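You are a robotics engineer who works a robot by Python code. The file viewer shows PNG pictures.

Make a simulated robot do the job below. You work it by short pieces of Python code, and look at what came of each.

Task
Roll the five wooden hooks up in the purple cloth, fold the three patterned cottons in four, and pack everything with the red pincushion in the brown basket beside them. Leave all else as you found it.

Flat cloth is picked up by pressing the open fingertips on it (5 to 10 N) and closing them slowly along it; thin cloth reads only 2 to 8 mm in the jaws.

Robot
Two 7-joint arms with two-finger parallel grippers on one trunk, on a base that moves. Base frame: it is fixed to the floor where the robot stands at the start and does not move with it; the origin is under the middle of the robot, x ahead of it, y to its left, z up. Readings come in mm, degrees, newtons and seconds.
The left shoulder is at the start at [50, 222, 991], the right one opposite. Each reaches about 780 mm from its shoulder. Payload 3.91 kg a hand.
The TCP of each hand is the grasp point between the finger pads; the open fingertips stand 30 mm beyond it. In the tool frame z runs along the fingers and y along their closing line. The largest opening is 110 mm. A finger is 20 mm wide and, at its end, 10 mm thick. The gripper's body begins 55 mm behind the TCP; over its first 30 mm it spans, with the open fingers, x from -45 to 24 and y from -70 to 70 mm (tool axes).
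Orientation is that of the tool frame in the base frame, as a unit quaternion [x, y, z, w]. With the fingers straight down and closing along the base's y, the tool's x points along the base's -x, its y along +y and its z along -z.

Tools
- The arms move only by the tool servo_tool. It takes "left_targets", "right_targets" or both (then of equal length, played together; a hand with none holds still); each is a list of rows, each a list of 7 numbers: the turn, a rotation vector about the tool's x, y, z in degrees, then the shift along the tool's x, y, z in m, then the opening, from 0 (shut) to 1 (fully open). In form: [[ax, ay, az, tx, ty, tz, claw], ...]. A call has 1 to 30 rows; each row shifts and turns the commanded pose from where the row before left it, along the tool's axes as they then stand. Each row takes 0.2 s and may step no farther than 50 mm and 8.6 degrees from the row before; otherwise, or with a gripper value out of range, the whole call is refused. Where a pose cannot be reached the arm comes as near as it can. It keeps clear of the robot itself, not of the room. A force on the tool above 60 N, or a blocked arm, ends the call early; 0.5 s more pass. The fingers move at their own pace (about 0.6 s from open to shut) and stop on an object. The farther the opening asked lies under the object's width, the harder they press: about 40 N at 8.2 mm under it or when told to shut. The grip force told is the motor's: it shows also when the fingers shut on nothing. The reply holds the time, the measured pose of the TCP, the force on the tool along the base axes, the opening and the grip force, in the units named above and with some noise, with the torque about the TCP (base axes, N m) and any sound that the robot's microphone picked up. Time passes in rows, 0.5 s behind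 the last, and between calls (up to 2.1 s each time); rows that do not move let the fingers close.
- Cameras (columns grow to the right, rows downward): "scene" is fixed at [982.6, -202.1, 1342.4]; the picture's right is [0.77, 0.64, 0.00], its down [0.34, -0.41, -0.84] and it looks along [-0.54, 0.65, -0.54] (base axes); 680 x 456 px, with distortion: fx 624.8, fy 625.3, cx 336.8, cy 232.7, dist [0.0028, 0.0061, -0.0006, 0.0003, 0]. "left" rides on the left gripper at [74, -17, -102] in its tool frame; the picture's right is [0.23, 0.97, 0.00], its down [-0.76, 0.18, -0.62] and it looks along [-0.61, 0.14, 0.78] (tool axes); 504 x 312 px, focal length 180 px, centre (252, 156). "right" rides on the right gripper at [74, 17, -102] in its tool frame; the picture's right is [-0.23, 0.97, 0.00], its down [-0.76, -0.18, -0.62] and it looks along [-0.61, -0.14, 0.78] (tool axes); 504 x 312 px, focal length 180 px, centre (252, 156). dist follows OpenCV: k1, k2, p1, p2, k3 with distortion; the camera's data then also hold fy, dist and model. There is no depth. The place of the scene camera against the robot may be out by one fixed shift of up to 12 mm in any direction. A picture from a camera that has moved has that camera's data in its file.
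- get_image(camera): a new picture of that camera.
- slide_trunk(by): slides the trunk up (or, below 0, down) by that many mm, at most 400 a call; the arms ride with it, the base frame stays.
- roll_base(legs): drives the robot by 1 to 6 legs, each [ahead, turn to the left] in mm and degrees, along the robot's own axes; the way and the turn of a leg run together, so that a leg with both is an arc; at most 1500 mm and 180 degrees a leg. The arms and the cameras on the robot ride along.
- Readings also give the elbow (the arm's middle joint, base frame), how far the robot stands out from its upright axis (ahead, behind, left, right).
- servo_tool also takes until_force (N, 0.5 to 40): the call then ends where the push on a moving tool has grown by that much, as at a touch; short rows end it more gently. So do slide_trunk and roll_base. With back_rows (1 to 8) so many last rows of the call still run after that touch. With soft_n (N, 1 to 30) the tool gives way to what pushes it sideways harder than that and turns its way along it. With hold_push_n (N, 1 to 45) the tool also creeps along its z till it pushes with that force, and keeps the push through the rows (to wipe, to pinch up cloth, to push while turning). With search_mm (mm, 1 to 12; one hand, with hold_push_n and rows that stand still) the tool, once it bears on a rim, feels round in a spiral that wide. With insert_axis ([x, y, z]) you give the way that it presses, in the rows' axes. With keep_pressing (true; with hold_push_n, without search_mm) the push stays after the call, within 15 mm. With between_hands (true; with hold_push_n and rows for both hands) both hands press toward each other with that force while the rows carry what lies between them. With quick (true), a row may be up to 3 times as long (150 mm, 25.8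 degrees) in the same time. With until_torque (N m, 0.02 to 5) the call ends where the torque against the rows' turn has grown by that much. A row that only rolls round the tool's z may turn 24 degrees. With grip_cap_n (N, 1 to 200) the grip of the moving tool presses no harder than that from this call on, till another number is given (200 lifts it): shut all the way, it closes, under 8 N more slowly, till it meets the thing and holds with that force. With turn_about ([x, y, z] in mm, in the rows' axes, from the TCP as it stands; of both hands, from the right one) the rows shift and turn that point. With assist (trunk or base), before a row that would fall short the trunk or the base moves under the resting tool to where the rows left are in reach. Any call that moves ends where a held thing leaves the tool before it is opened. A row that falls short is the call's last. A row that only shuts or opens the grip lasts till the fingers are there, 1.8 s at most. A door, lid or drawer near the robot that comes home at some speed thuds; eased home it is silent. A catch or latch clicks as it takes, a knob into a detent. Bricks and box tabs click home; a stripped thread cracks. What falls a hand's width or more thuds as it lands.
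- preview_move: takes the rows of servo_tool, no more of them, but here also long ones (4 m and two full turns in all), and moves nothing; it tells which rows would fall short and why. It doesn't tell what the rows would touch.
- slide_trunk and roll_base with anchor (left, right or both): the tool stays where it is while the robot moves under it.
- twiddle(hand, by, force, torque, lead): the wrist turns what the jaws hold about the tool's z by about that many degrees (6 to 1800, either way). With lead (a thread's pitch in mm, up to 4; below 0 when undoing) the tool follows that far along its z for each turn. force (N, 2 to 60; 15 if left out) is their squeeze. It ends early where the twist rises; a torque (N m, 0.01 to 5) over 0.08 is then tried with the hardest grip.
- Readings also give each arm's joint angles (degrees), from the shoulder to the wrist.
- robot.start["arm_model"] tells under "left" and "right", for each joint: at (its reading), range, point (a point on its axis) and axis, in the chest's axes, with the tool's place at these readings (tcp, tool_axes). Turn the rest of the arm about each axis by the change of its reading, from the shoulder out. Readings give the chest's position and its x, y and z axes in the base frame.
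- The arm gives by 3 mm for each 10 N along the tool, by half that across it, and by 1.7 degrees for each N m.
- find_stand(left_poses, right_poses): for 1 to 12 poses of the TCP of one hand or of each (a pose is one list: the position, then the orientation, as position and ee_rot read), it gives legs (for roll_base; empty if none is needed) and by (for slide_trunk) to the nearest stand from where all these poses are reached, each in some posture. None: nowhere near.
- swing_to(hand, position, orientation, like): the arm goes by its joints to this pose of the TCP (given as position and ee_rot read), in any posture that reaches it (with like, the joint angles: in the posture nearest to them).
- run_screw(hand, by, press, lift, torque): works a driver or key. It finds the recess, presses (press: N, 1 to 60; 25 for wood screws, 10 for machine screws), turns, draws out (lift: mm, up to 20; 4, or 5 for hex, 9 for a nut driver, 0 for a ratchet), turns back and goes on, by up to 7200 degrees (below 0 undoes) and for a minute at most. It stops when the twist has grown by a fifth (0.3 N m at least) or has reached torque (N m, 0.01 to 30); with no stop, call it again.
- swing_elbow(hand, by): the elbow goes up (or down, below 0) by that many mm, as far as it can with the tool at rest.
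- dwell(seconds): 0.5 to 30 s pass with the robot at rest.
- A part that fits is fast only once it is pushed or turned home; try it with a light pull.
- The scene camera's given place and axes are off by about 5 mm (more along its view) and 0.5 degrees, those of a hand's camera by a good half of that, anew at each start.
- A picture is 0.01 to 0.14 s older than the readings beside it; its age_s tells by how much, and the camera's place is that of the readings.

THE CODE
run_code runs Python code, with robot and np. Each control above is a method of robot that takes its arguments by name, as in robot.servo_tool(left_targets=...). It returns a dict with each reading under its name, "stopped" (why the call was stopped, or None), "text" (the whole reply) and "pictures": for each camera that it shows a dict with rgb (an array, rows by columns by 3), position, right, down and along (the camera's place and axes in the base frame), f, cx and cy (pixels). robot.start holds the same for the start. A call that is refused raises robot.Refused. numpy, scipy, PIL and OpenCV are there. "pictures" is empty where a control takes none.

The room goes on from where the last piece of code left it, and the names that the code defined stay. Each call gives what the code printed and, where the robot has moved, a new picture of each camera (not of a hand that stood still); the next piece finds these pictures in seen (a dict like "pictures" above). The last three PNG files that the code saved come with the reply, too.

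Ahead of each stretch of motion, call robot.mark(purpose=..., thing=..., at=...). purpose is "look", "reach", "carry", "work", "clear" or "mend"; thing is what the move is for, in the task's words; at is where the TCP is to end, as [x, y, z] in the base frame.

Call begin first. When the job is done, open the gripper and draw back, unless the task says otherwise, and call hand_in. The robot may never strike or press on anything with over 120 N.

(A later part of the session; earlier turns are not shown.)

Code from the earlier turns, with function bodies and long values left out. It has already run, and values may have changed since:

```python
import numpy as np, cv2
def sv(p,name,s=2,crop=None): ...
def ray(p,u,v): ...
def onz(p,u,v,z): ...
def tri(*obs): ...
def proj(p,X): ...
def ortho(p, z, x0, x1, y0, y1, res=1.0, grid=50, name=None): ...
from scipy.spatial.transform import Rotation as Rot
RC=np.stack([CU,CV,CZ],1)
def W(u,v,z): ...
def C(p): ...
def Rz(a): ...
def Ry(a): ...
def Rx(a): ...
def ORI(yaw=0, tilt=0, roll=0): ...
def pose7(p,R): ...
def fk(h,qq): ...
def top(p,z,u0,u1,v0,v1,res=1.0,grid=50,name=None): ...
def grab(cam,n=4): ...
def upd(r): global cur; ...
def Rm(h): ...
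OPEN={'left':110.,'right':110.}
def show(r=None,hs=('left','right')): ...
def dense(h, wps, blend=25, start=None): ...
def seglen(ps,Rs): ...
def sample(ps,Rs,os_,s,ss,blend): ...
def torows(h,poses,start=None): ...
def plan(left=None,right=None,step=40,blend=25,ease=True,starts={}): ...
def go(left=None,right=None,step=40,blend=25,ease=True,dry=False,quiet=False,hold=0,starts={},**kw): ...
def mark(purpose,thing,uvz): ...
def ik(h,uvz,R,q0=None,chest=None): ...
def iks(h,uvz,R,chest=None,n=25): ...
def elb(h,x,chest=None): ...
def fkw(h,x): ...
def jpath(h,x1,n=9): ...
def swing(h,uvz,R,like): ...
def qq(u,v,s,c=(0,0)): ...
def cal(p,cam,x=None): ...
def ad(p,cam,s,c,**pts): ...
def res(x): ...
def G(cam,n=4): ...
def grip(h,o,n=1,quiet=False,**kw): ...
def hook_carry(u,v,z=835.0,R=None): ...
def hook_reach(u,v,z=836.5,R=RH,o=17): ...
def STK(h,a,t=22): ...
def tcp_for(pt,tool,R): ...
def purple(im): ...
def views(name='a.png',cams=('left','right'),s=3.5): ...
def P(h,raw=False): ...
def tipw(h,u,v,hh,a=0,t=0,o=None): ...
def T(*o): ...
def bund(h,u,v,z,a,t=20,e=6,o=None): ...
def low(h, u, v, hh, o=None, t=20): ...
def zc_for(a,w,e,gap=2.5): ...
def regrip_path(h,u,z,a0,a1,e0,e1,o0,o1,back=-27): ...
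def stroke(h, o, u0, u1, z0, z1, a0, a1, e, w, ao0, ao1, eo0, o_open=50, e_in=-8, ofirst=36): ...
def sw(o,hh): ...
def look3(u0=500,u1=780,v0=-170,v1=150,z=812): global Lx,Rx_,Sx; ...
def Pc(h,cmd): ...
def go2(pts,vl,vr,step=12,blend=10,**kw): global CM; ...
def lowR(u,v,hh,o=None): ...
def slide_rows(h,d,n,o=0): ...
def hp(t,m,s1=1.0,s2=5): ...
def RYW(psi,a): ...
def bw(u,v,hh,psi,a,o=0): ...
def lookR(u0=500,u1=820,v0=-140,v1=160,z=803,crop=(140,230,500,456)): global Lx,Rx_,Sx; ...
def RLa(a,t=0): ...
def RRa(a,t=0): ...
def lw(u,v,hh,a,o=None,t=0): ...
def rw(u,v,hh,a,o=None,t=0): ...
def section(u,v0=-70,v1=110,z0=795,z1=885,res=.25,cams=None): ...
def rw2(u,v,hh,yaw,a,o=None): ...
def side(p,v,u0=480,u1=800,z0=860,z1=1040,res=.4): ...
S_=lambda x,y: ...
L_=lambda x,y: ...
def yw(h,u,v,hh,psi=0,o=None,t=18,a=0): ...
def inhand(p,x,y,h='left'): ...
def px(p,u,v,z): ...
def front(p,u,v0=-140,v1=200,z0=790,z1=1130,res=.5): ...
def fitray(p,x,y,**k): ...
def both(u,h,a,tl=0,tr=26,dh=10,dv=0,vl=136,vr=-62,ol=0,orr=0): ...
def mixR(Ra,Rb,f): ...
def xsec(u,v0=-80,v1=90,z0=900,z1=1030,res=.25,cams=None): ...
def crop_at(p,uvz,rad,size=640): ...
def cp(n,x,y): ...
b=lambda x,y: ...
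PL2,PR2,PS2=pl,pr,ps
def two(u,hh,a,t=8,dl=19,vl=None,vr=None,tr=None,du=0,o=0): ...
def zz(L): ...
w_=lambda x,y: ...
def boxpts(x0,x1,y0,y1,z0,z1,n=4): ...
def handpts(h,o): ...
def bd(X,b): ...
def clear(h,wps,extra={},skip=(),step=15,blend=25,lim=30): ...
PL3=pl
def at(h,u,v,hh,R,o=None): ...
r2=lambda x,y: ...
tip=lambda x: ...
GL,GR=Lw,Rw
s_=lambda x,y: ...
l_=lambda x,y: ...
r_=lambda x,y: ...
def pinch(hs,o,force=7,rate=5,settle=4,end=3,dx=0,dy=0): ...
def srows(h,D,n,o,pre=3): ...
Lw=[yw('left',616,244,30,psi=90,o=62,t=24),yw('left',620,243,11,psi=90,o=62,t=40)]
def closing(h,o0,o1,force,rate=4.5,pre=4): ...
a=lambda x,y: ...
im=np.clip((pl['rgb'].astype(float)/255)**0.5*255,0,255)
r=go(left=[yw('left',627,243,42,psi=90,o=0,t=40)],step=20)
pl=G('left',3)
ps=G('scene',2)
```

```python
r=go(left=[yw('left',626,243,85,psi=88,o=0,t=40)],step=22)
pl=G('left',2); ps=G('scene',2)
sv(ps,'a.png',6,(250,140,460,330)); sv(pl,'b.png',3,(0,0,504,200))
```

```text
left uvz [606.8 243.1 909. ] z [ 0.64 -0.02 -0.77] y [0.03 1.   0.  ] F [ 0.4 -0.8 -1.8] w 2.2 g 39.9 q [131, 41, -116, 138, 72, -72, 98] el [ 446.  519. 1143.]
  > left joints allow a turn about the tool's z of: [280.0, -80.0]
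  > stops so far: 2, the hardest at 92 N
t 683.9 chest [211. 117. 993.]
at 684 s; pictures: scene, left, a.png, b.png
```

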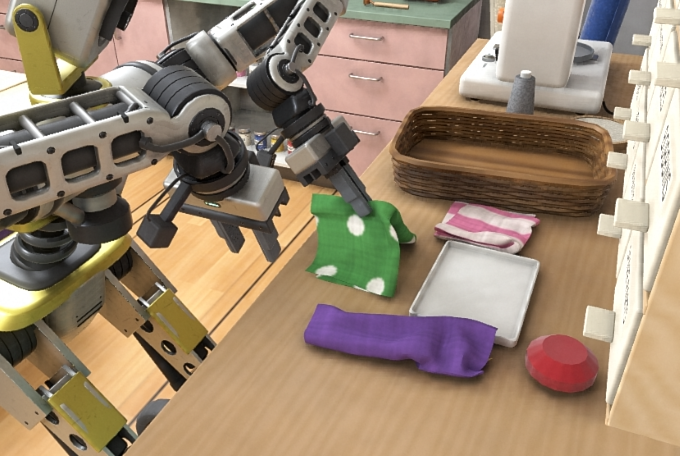

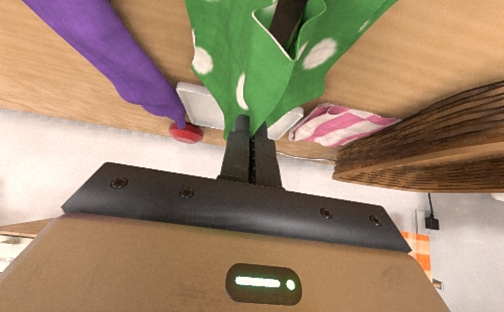

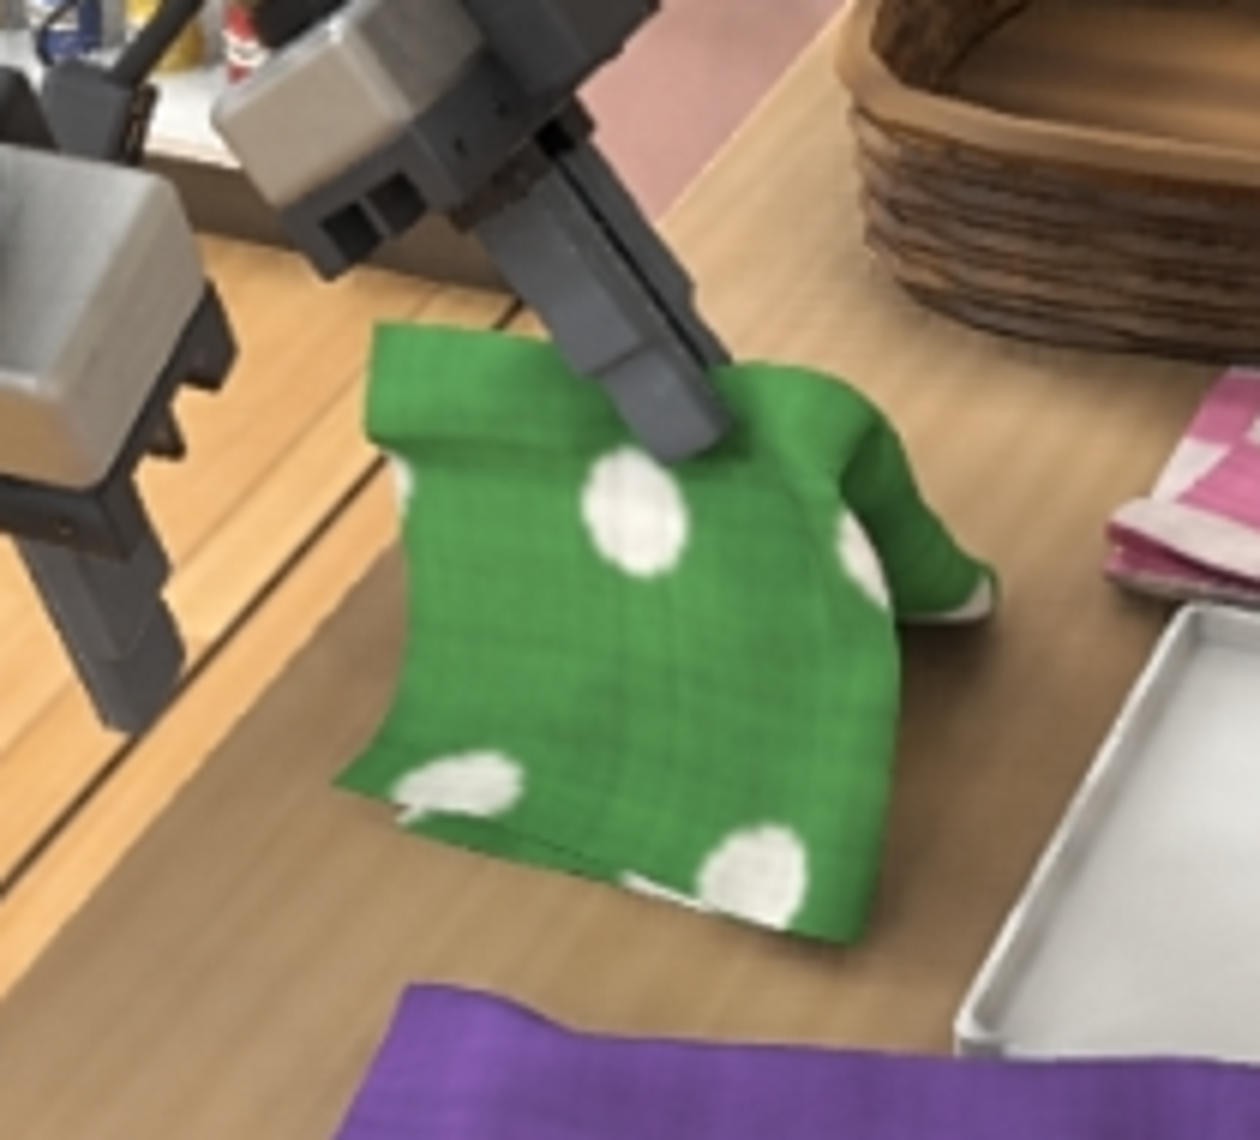

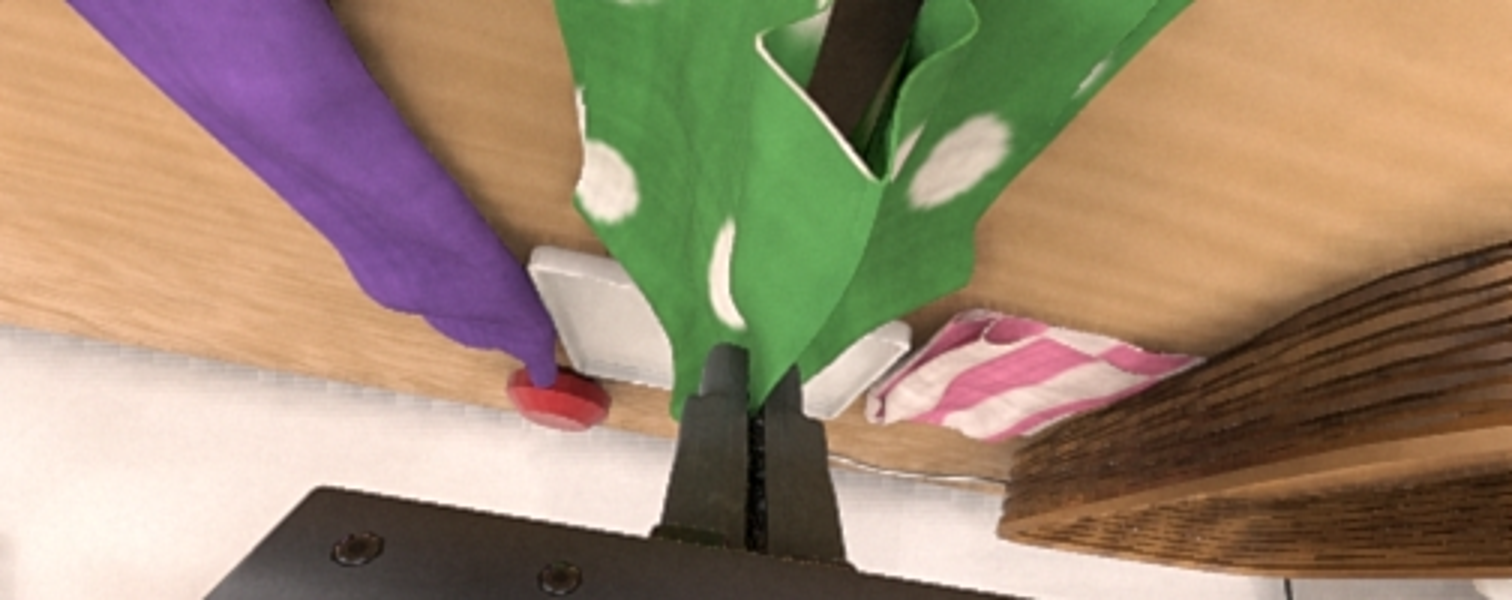

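```python
Lw=[yw('left',622,243,128,psi=80,o=0,t=40),yw('left',555,228,140,psi=25,o=0,t=40),yw('left',484,215,132,psi=0,o=0,t=40),yw('left',478,215,72,o=0,t=40)]
L2_=[yw('left',545,215,56,o=0,t=40),yw('left',650,215,48,o=0,t=38),yw('left',770,215,42,o=0,t=34),yw('left',808,215,24,o=0,t=30)]
PINK={'pink':(695,850,335,472,800,832)}
clear('left',Lw+L2_,extra=PINK)
go(left=Lw,step=30,blend=20,dry=True)
for w in L2_: print(ik('left',w[0],w[1],q0=[120,70,-100,120,100,-70,-30]))
```

```text
{('fing', 'table'): (19, 59, 60), ('fing', 'tray'): (4, 59, 60)}
20 rows: every row is in reach
(array([ 106.,   66., -101.,  130.,  119.,  -54.,  -34.]), 0.0)
(array([ 99.,  53., -96., 105., 122., -61., -45.]), 0.0)
(array([ 94.,  33., -91.,  67., 122., -74., -59.]), 0.0)
(array([ 93.,  24., -91.,  50., 119., -78., -65.]), 0.0)
at 684 s; pictures: scene
```

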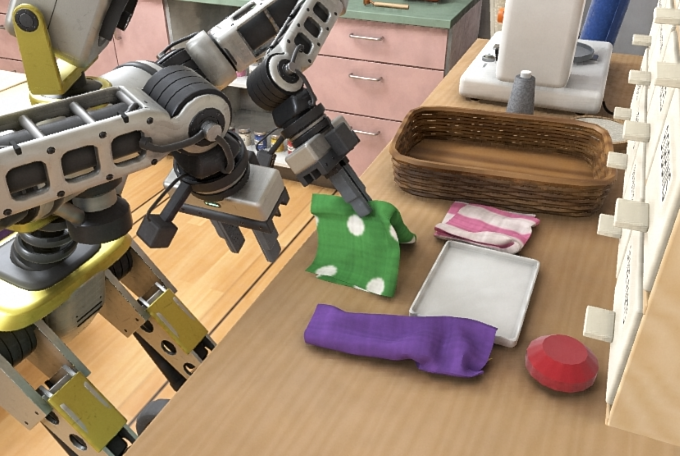

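```python
L2_=[yw('left',545,215,56,o=0,t=40),yw('left',650,215,48,o=0,t=40),yw('left',770,215,42,o=0,t=39),yw('left',810,215,24,o=0,t=38)]
mark('work','green dotted cotton: second fold',Lw[-1][0])
r=go(left=Lw,step=30,blend=20,quiet=True)
ps0=G('scene',1)
mark('work','green dotted cotton: lay it flat, folded in four',L2_[-1][0])
r=go(left=L2_,step=28,blend=18)
pl=G('left',2); ps=G('scene',2)
sv(ps0,'c.png',4,(220,120,420,330)); sv(ps,'a.png',6,(380,180,580,360)); sv(pl,'b.png',3,(0,0,504,200))
```

```text
left uvz [810.9 233.4 847.9] z [-0.   -0.61 -0.79] y [ 1.  0. -0.] F [-0.1 -2.9  0.7] w 2.2 g 39.7 q [95, 25, -101, 49, 135, -73, -73] el [ 540.  446. 1012.]
  > left joints allow a turn about the tool's z of: [100.0, -250.0]
  > stops so far: 2, the hardest at 92 N
t 691.8 chest [211. 117. 992.]
at 692 s; pictures: scene, left, c.png, a.png, b.png
```

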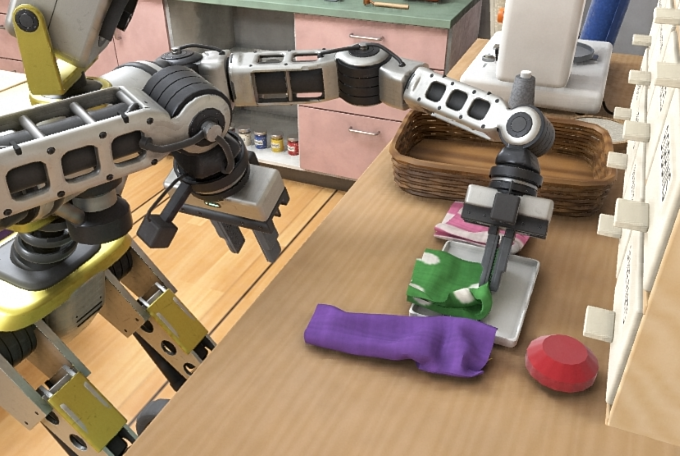

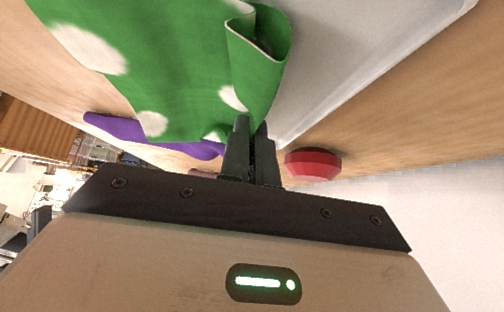

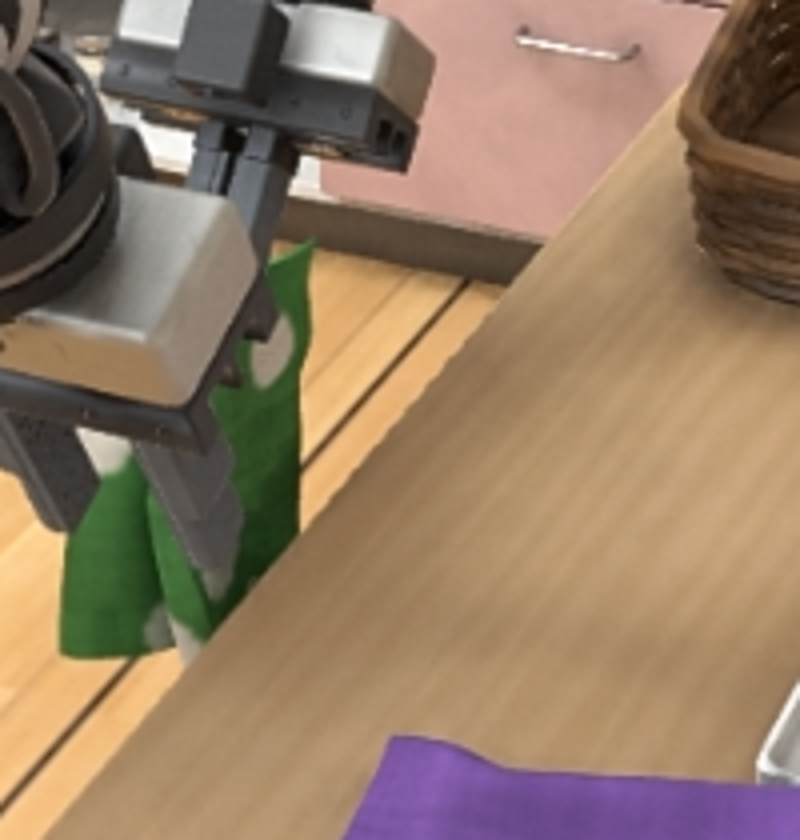

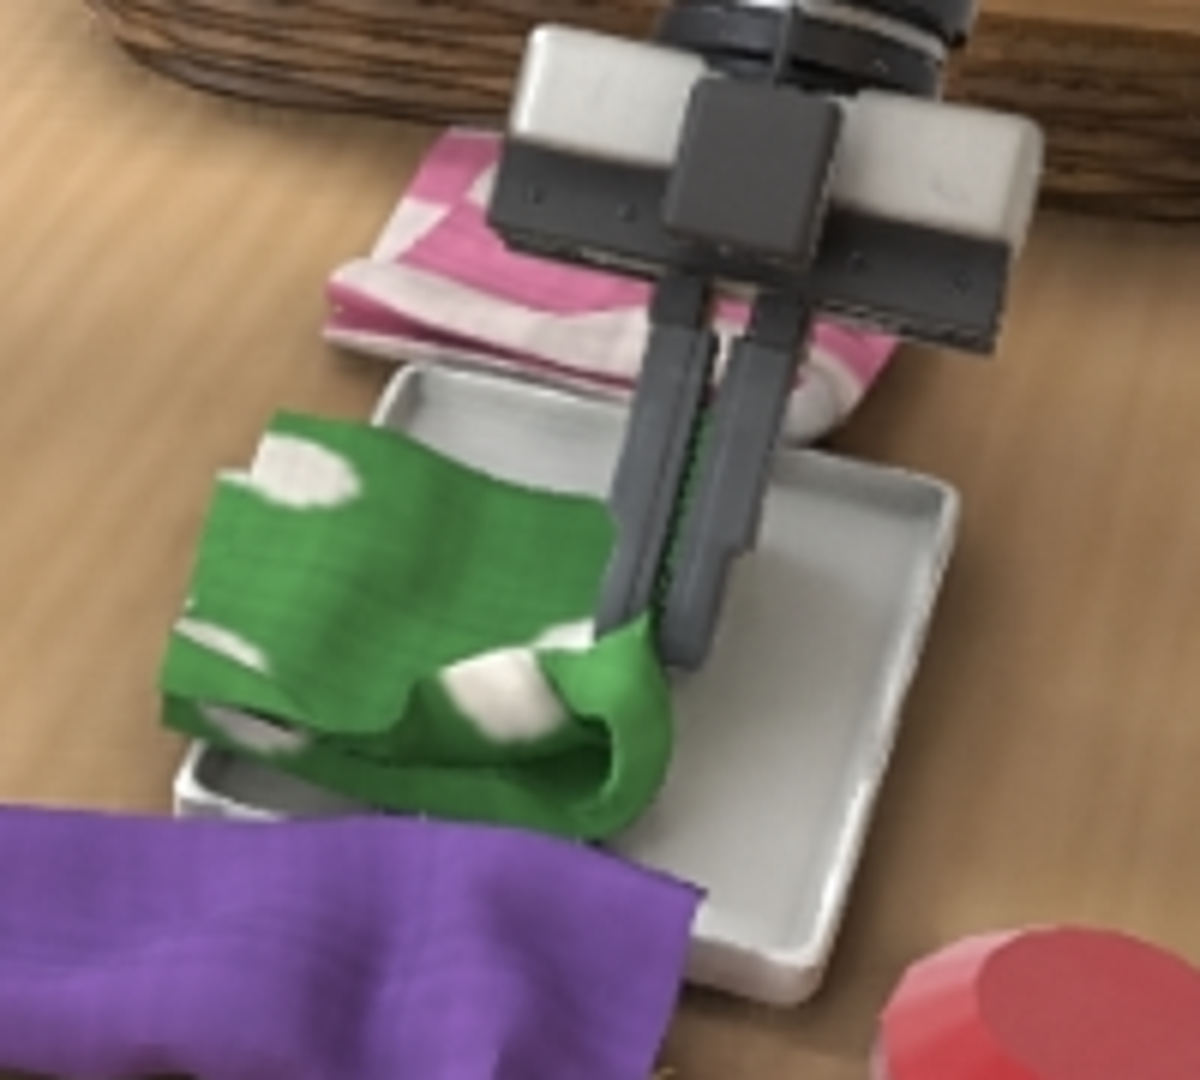

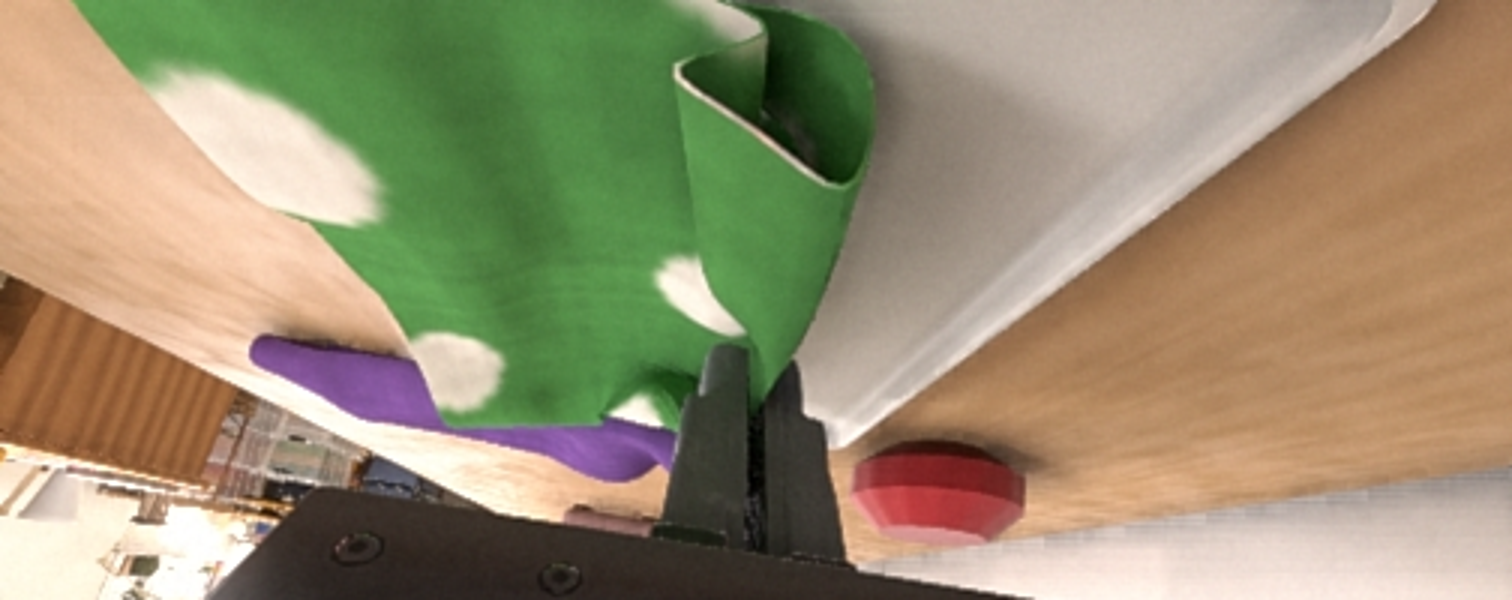

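```python
z_=np.array([.78,.62,.1]);z_/=np.linalg.norm(z_);y_=np.array([-.62,.78,0]);y_/=np.linalg.norm(y_);x_=np.cross(y_,z_);Ru=np.stack([x_,y_,z_],1);p0=np.array([915.1,286.5,982.4])
for x,y in [(742,910),(812,828),(642,825),(730,760)]:
    o,d=ray(ps,*qq(x,y,6,(400,120)));o=Ru.T@(C(o)-p0);d=Ru.T@C(d)
    print([(o+d*(yy-o[1])/d[1]).round(0).tolist() for yy in (-34,-17,0)])
print('orange corner',T((PL3,)+qq(1222,305,4,(60,0)),(PR2,)+qq(727,677,3.8)))
for psi,t in [(120,82),(124,82),(128,82)]:
    w=yw('left',1002,643,191,psi=psi,t=t); q,e=ik('left',w[0],w[1],q0=[95,26,-110,20,10,-30,100]); print(psi,t,q,e)
w=yw('left',1002,646,191,psi=130,t=82)
r=robot.find_stand(left_poses=[[*map(float,W(*w[0])),*map(float,Rot.from_matrix(w[1]).as_quat())]]); print(r['text'])
```

```text
[[90.0, -34.0, -120.0], [105.0, -17.0, -109.0], [121.0, 0.0, -99.0]]
[[73.0, -34.0, -106.0], [88.0, -17.0, -95.0], [103.0, 0.0, -83.0]]
[[61.0, -34.0, -144.0], [76.0, -17.0, -134.0], [90.0, 0.0, -124.0]]
[[51.0, -34.0, -126.0], [65.0, -17.0, -115.0], [79.0, 0.0, -105.0]]
orange corner (array([993.2, 635.3, 983. ]), [0.4, 0.4])
120 82 [  94.   27. -100.   14.   38.  -20.   62.] 0.1
124 82 [ 94.  22. -96.   8.  33. -22.  63.] 2.6
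128 82 [ 93.  21. -97.   8.  29. -27.  69.] 7.3
legs: [[0.0, -90.0], [-150.0, 0.0], [0.0, 60.0]]
by: 0.0
at 692 s; pictures: scene
```

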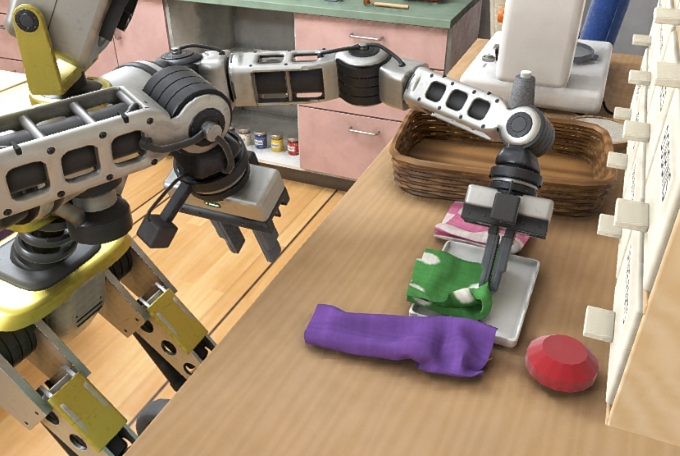

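```python
REL=[yw('left',814,215,22,o=16,t=38),yw('left',820,218,26,o=36,t=37),yw('left',820,240,62,o=42,t=36),yw('left',800,380,170,psi=45,o=42,t=40)]
clear('left',REL,extra=PINK)
mark('clear','green dotted cotton: let go',REL[2][0])
r=go(left=REL[:3],step=14,blend=4,ease=False,quiet=True)
mark('reach','orange checked cotton: turn toward it',REL[-1][0])
r=go(left=REL[3:],step=40,blend=20)
ps=G('scene',3); sv(ps,'a.png',6,(380,180,580,360)); PSb=ps
r=upd(robot.roll_base(legs=[[-6,-12]])); show(r); print([l for l in r['text'].split('\n') if l.startswith(('robot x','chest','stands'))])
```

```text
{('fing', 'table'): (19, 0, 22), ('fing', 'tray'): (4, 0, 22)}
left uvz [786.8 393.4 993.2] z [ 0.45 -0.46 -0.77] y [ 0.71  0.7  -0.  ] F [ 0.2 -2.6  0.3] w 40.6 g 0.0 q [122, 53, -112, 77, 124, -62, -27] el [ 430.  565. 1089.]
  > left joints allow a turn about the tool's z of: [150.0, -210.0]
  > stops so far: 2, the hardest at 92 N
t 694.9 chest [211. 117. 992.]
left uvz [825.1 267.5 993.3] z [ 0.35 -0.54 -0.77] y [0.84 0.54 0.  ] F [-0.4 -1.4  0.8] w 40.6 g 0.0 q [122, 53, -112, 77, 124, -62, -26] el [ 513.  511. 1088.]
right uvz [534.4 -53.4 963.9] z [ 0.09  0.4  -0.91] y [-0.98  0.21 -0.01] F [-1.6 -0.  -0.7] w 36.4 g 0.0 q [129, 48, -106, 116, 129, -69, -26] el [ 331. -349. 1123.]
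  > stops so far: 2, the hardest at 92 N
t 696.3 chest [205. 117. 992.]
['robot x, y, heading: [164.1, 173.3, 4.6]', 'stands out: [610.0, 290.0, 520.0, 490.0]', 'chest position: [162.7, 170.9, 992.2]', 'chest axes: [[0.9969, 0.0789, 0.0001], [-0.0789, 0.9969, 0.0001], [0.0, -0.0001, 1.0]]']
at 696 s; pictures: scene, right, left, a.png
```

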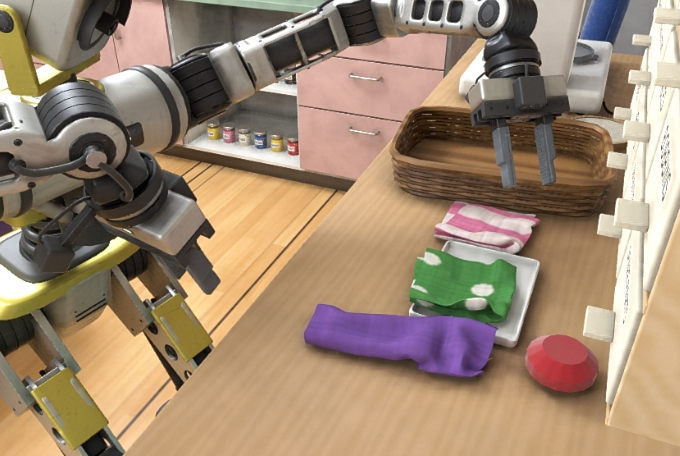

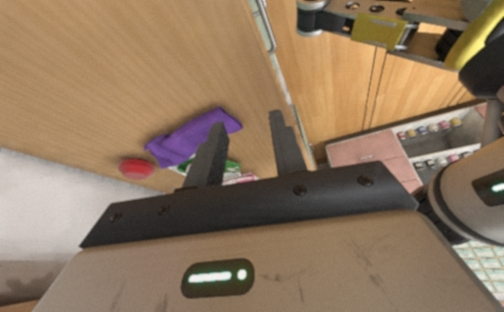

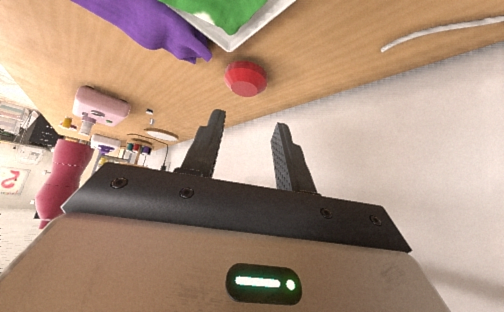

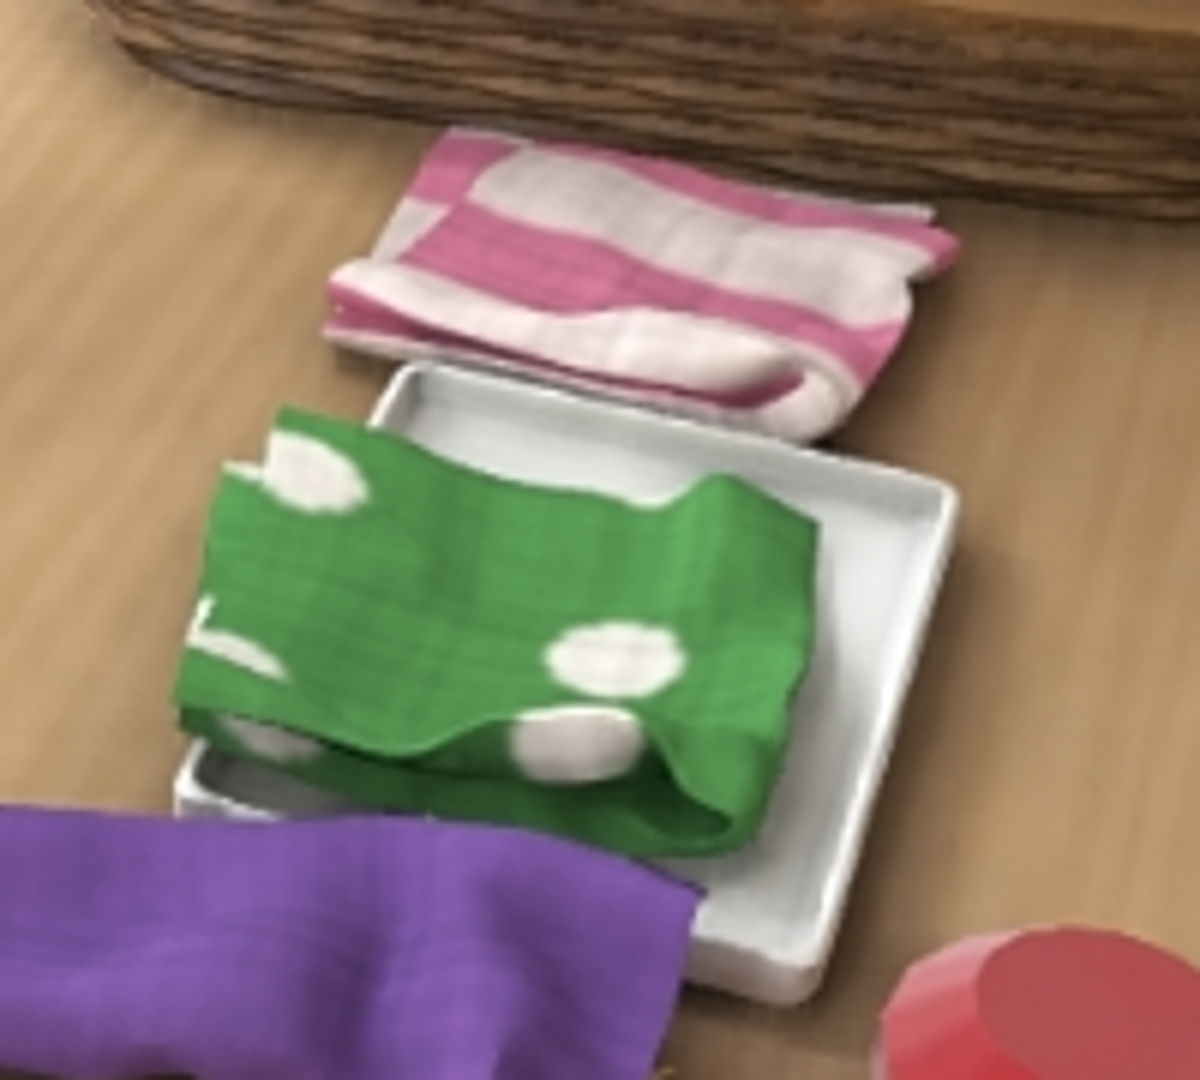

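```python
APP=[yw('left',872,420,222,psi=92,t=62,o=42),yw('left',930,560,208,psi=126,t=80,o=42),yw('left',950,595,198,psi=132,t=82,o=42)]
ORG={'orange':(975,1005,603,870,980,1130),'rail':(980,996,270,900,1110,1128)}
clear('left',APP+[yw('left',1002,648,191,psi=132,t=82,o=42)],extra=ORG,lim=40)
go(left=APP+[yw('left',1002,648,191,psi=132,t=82,o=42)],step=40,blend=30,dry=True)
mark('reach','orange checked cotton: lower corner',APP[-1][0])
r=go(left=APP,step=40,blend=30)
pl=G('left',4); sv(pl,'b.png',5,(140,20,420,190))
```

```text
{('cam', 'basket'): (16, 45, 46), ('body', 'orange'): (32, 45, 46), ('fing', 'wall'): (9, 45, 46), ('fing', 'orange'): (-15, 44, 46)}
18 rows: every row is in reach
left uvz [ 928.5  575.1 1002.9] z [ 0.74  0.66 -0.14] y [-0.67  0.74 -0.01] F [ 2.7 -0.9  2.6] w 40.6 g 0.1 q [114, 58, -122, 69, 22, -61, 92] el [ 512.  526. 1052.]
  > left joints allow a turn about the tool's z of: [270.0, -90.0]
  > stops so far: 2, the hardest at 92 N
t 699.9 chest [205. 117. 992.]
at 700 s; pictures: scene, left, b.png
```

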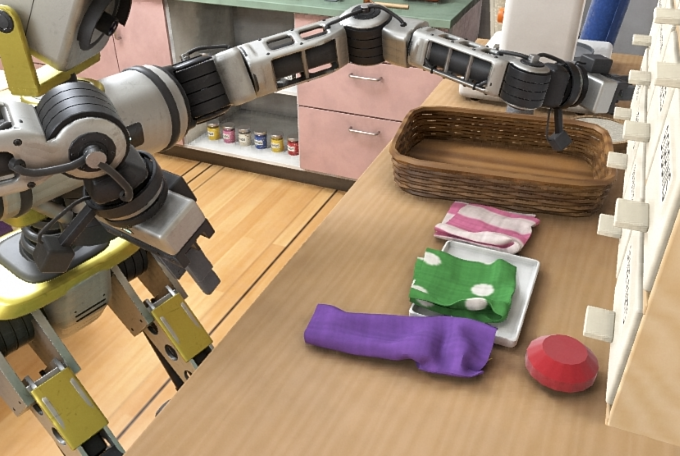

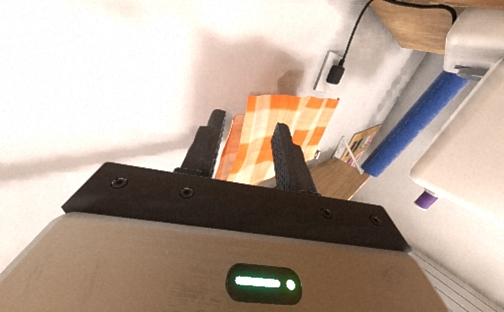

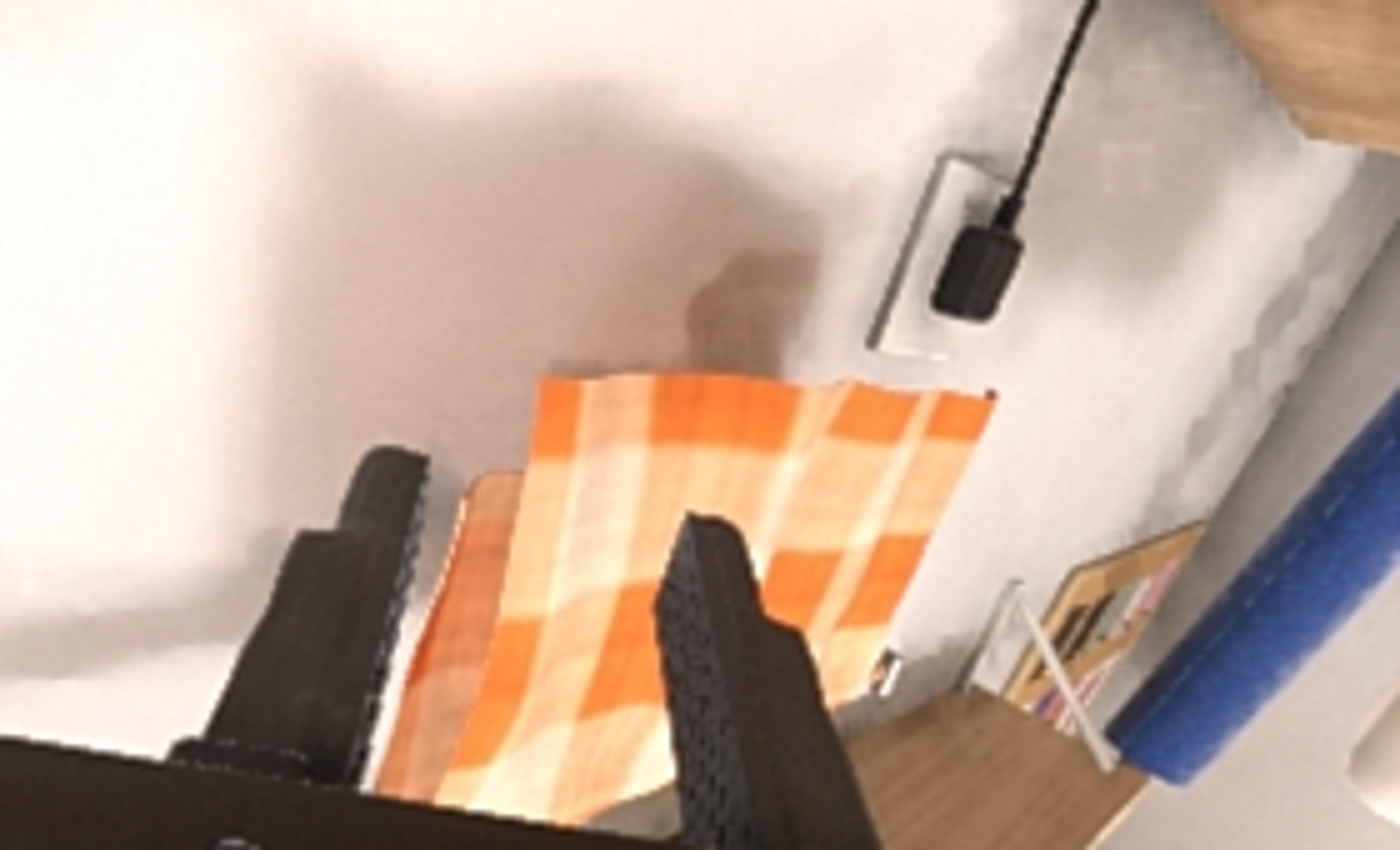

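```python
a=lambda x,y:(pl,)+qq(x,y,5,(140,20)); b=lambda x,y:(PL3,)+qq(x,y,4,(60,0))
print('corner',T(a(540,378),b(1222,305),(PR2,)+qq(727,677,3.8)))
print('corner2',T(a(540,378),(PR2,)+qq(727,677,3.8)))
print('far corner',T(a(995,393),b(1375,292)))
print('socket',T(a(870,348),b(1286,248)))
for z in (980,984):
    print(z,[fitray(*a(x,y),z=z).tolist() for x,y in [(540,378),(583,379),(655,374),(800,384),(850,381)]])
print('back',[fitray(*a(475,478),z=z) for z in (1005,1015)],T(a(475,478),b(1155,348)))
```

```text
corner (array([991.7, 630.3, 983.9]), [3.0, 1.5, 2.6])
corner2 (array([989.1, 627.8, 984.8]), [2.6, 2.6])
far corner (array([993.9, 882.6, 985.9]), [0.5, 0.5])
socket (array([1078.3,  933.7,  990.4]), [0.1, 0.1])
980 [[975.2, 610.2, 980.0], [975.5, 621.9, 980.0], [980.9, 649.8, 980.0], [977.4, 704.1, 980.0], [982.1, 738.4, 980.0]]
984 [[988.8, 623.8, 984.0], [989.1, 636.8, 984.0], [995.1, 667.9, 984.0], [991.3, 728.4, 984.0], [996.5, 766.5, 984.0]]
back [array([ 989.4,  612.1, 1005. ]), array([1011.6,  632.3, 1015. ])] (array([1009.2,  630.1, 1013.4]), [0.5, 0.5])
at 700 s; pictures: none, as the robot has not moved
```

```python
gO=yw('left',997,642,191,psi=134,t=82,o=32)
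mark('reach','orange checked cotton: lower corner',gO[0])
r=go(left=[yw('left',974,619,194,psi=134,t=82,o=34),gO],step=20,blend=10)
pl2=G('left',3); sv(pl2,'b.png',6,(150,40,370,190)); print(px(pl2,990,626,984.5))
```

```text
left uvz [975.3 621.8 995.5] z [ 0.71  0.68 -0.14] y [-0.69  0.72  0.  ] F [-0.4 -1.   1.9] w 32.5 g 0.0 q [104, 47, -118, 39, 28, -45, 87] el [ 551.  480. 1035.]
  > left joints allow a turn about the tool's z of: [260.0, -90.0]
  > stops so far: 2, the hardest at 92 N
t 701.3 chest [205. 117. 992.]
[241.87407149 124.59772891]
at 701 s; pictures: scene, left, b.png
```

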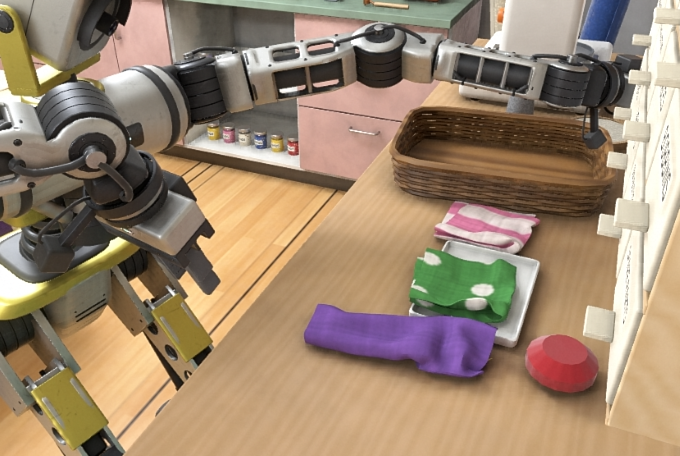

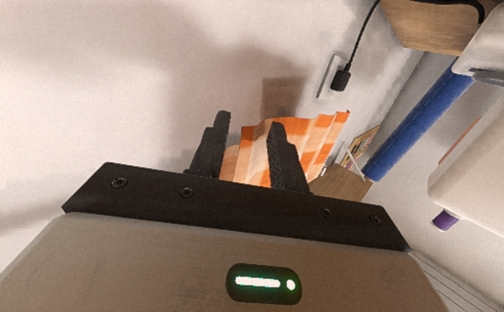

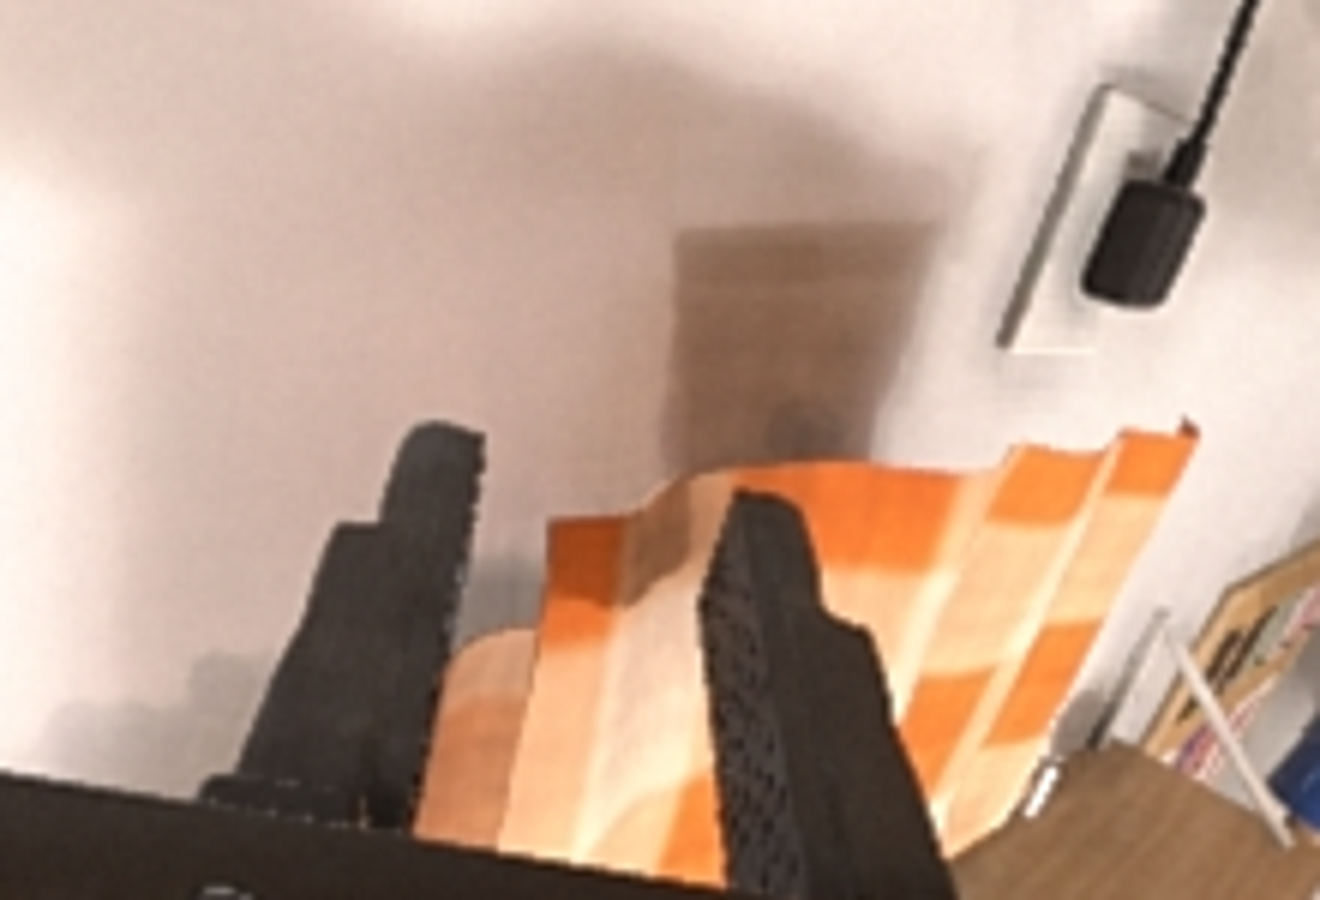

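```python
r=grip('left',0,2)
pl2=G('left',2); sv(pl2,'b.png',6,(150,40,370,190))
R0=gO[1]
HOLD=yw('left',675,385,390,t=-26,a=-68,o=0)
PULL=[at('left',945,620,235,mixR(R0,HOLD[1],.08),0),at('left',870,590,325,mixR(R0,HOLD[1],.35),0),at('left',775,530,394,mixR(R0,HOLD[1],.7),0),at('left',700,450,396,mixR(R0,HOLD[1],.95),0),HOLD]
clear('left',PULL,lim=50)
Rpre=yw('right',635,170,165,t=78,o=30)
r=go(left=PULL,right=[Rpre],step=25,blend=40,dry=True)
def prev(h,wps):
    pts=[(C(P(h)),Rm(h),OPEN[h])]+list(wps); rows=[]
    for (p0,R0_,_),(p1,R1_,o) in zip(pts[:-1],pts[1:]):
        rv=Rot.from_matrix(R0_.T@R1_).as_rotvec(degrees=True); d=(RC.T@R0_).T@(np.array(p1)-np.array(p0))/1000
        rows.append([*map(float,rv),*map(float,d),0.0])
    print(h,robot.preview_move(**{h+'_targets':rows})['text'])
prev('right',[Rpre,yw('right',620,373,153,t=88)]+GR+[yw('right',492,150,205,t=2,a=-2),yw('right',724,150,100,t=2),yw('right',562,142,10,t=3,a=-6)])
```

```text
left uvz [975.4 621.1 996.6] z [ 0.72  0.68 -0.14] y [-0.69  0.72  0.  ] F [-0.4 -0.9  1.8] w 1.7 g 40.0 q [104, 47, -118, 39, 28, -45, 87] el [ 551.  480. 1035.]
  > left joints allow a turn about the tool's z of: [260.0, -90.0]
  > stops so far: 2, the hardest at 92 N
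t 702.5 chest [205. 117. 992.]
{('cam', 'basket'): (21, 0, 44), ('fing', 'wall'): (33, 0, 44)}
27 rows: every row is in reach
right right hand would fall short: row 8 (row 8: joint 2 at its end (1 is at the shoulder); short by 19.0 mm and 0.0 degrees; another posture of the arm reaches the last pose; with assist the robot looks for a place from which the rows are in reach)
at 703 s; pictures: scene, left, b.png
```

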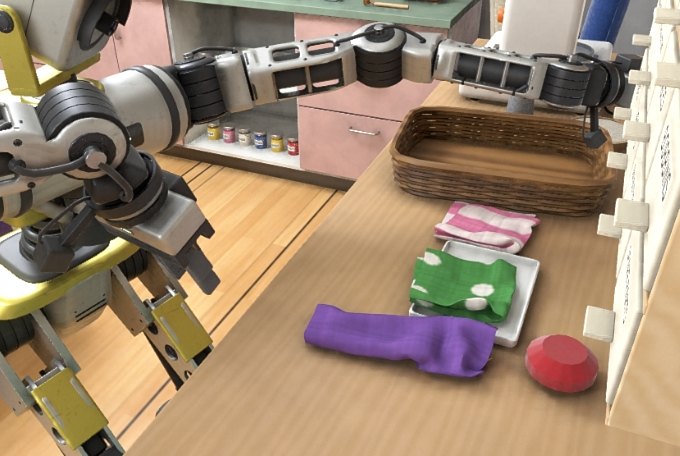

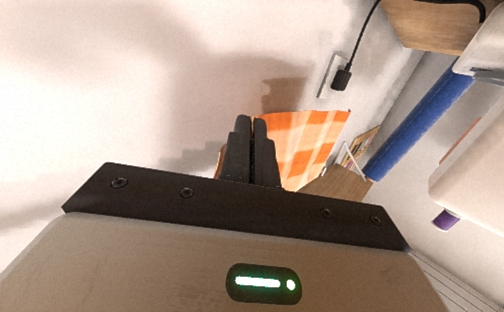

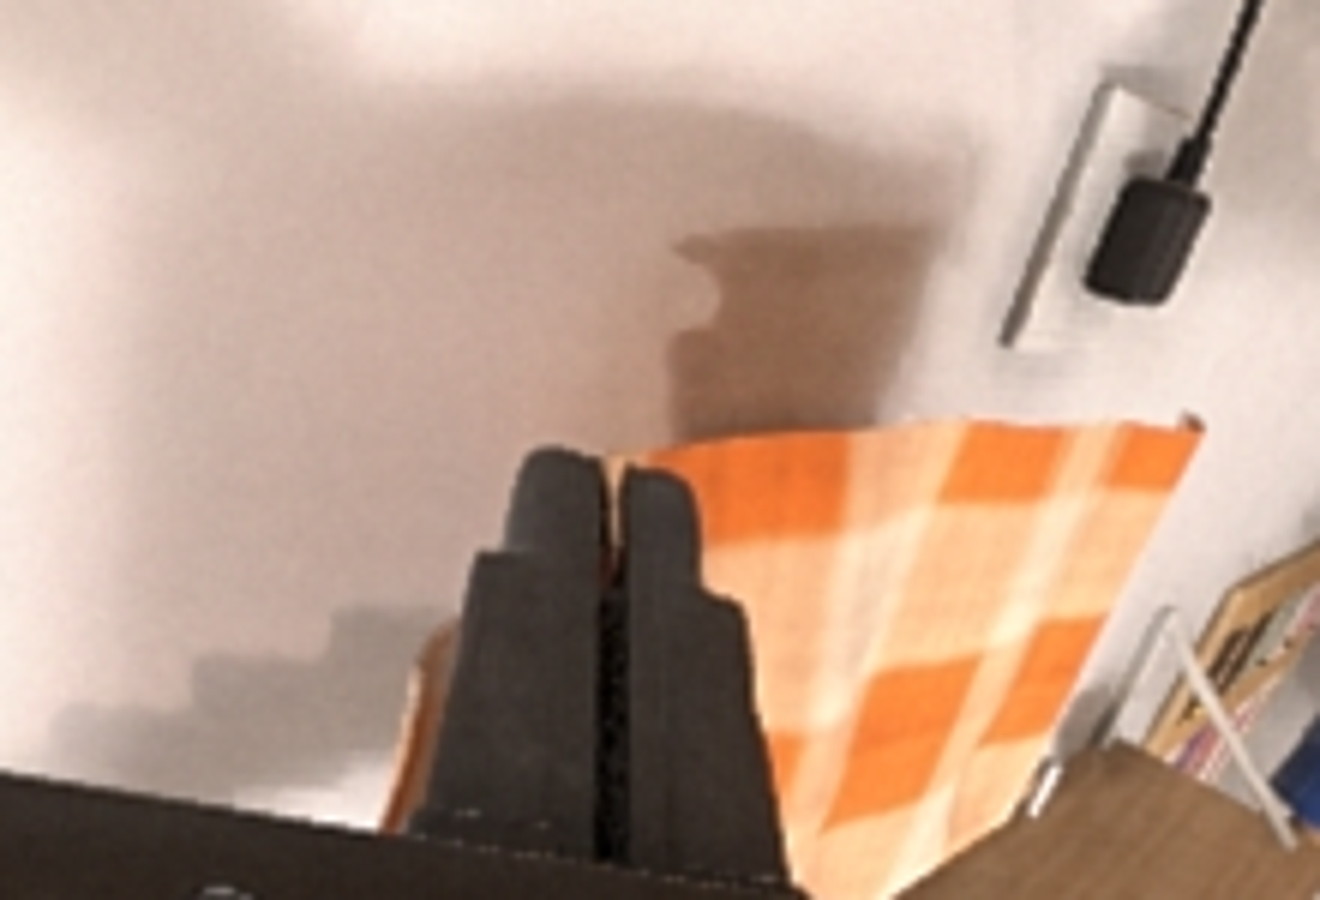

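```python
print('grip depth',inhand(pl2,*qq(610,583,6,(150,40)),'left'))
mark('carry','orange checked cotton: off the rail',HOLD[0])
r=go(left=PULL,right=[Rpre],step=24,blend=40)
r=upd(robot.dwell(seconds=4.5))
pr=G('right',1); pl=G('left',1); ps=G('scene',1)
sv(ps,'a.png',5,(340,0,540,240)); sv(pr,'b.png',5,(130,10,350,200)); sv(pl,'c.png',4,(0,20,300,200))
```

```text
grip depth (array([ 9.6, -0. ,  0.2]), array([974.5, 620.3, 987.1]))
left uvz [ 650.7  369.5 1199.7] z [ 0.83  0.44 -0.34] y [0.38 0.   0.93] F [ 0.1 -1.   1.3] w 1.7 g 40.2 q [156, 57, -104, 118, 66, -111, -24] el [ 426.  543. 1152.]
right uvz [635.5 140.8 972.8] z [ 0.    0.98 -0.21] y [-1. -0. -0.] F [-2.4 -0.3 -0.5] w 30.2 g 0.1 q [84, 24, -78, 92, 142, -40, -59] el [ 458. -268.  965.]
  > left joints allow a turn about the tool's z of: [150.0, -190.0]
  > right joints allow a turn about the tool's z of: [240.0, -130.0]
  > stops so far: 2, the hardest at 92 N
t 709.2 chest [205. 117. 992.]
at 714 s; pictures: scene, right, left, a.png, b.png, c.png
```

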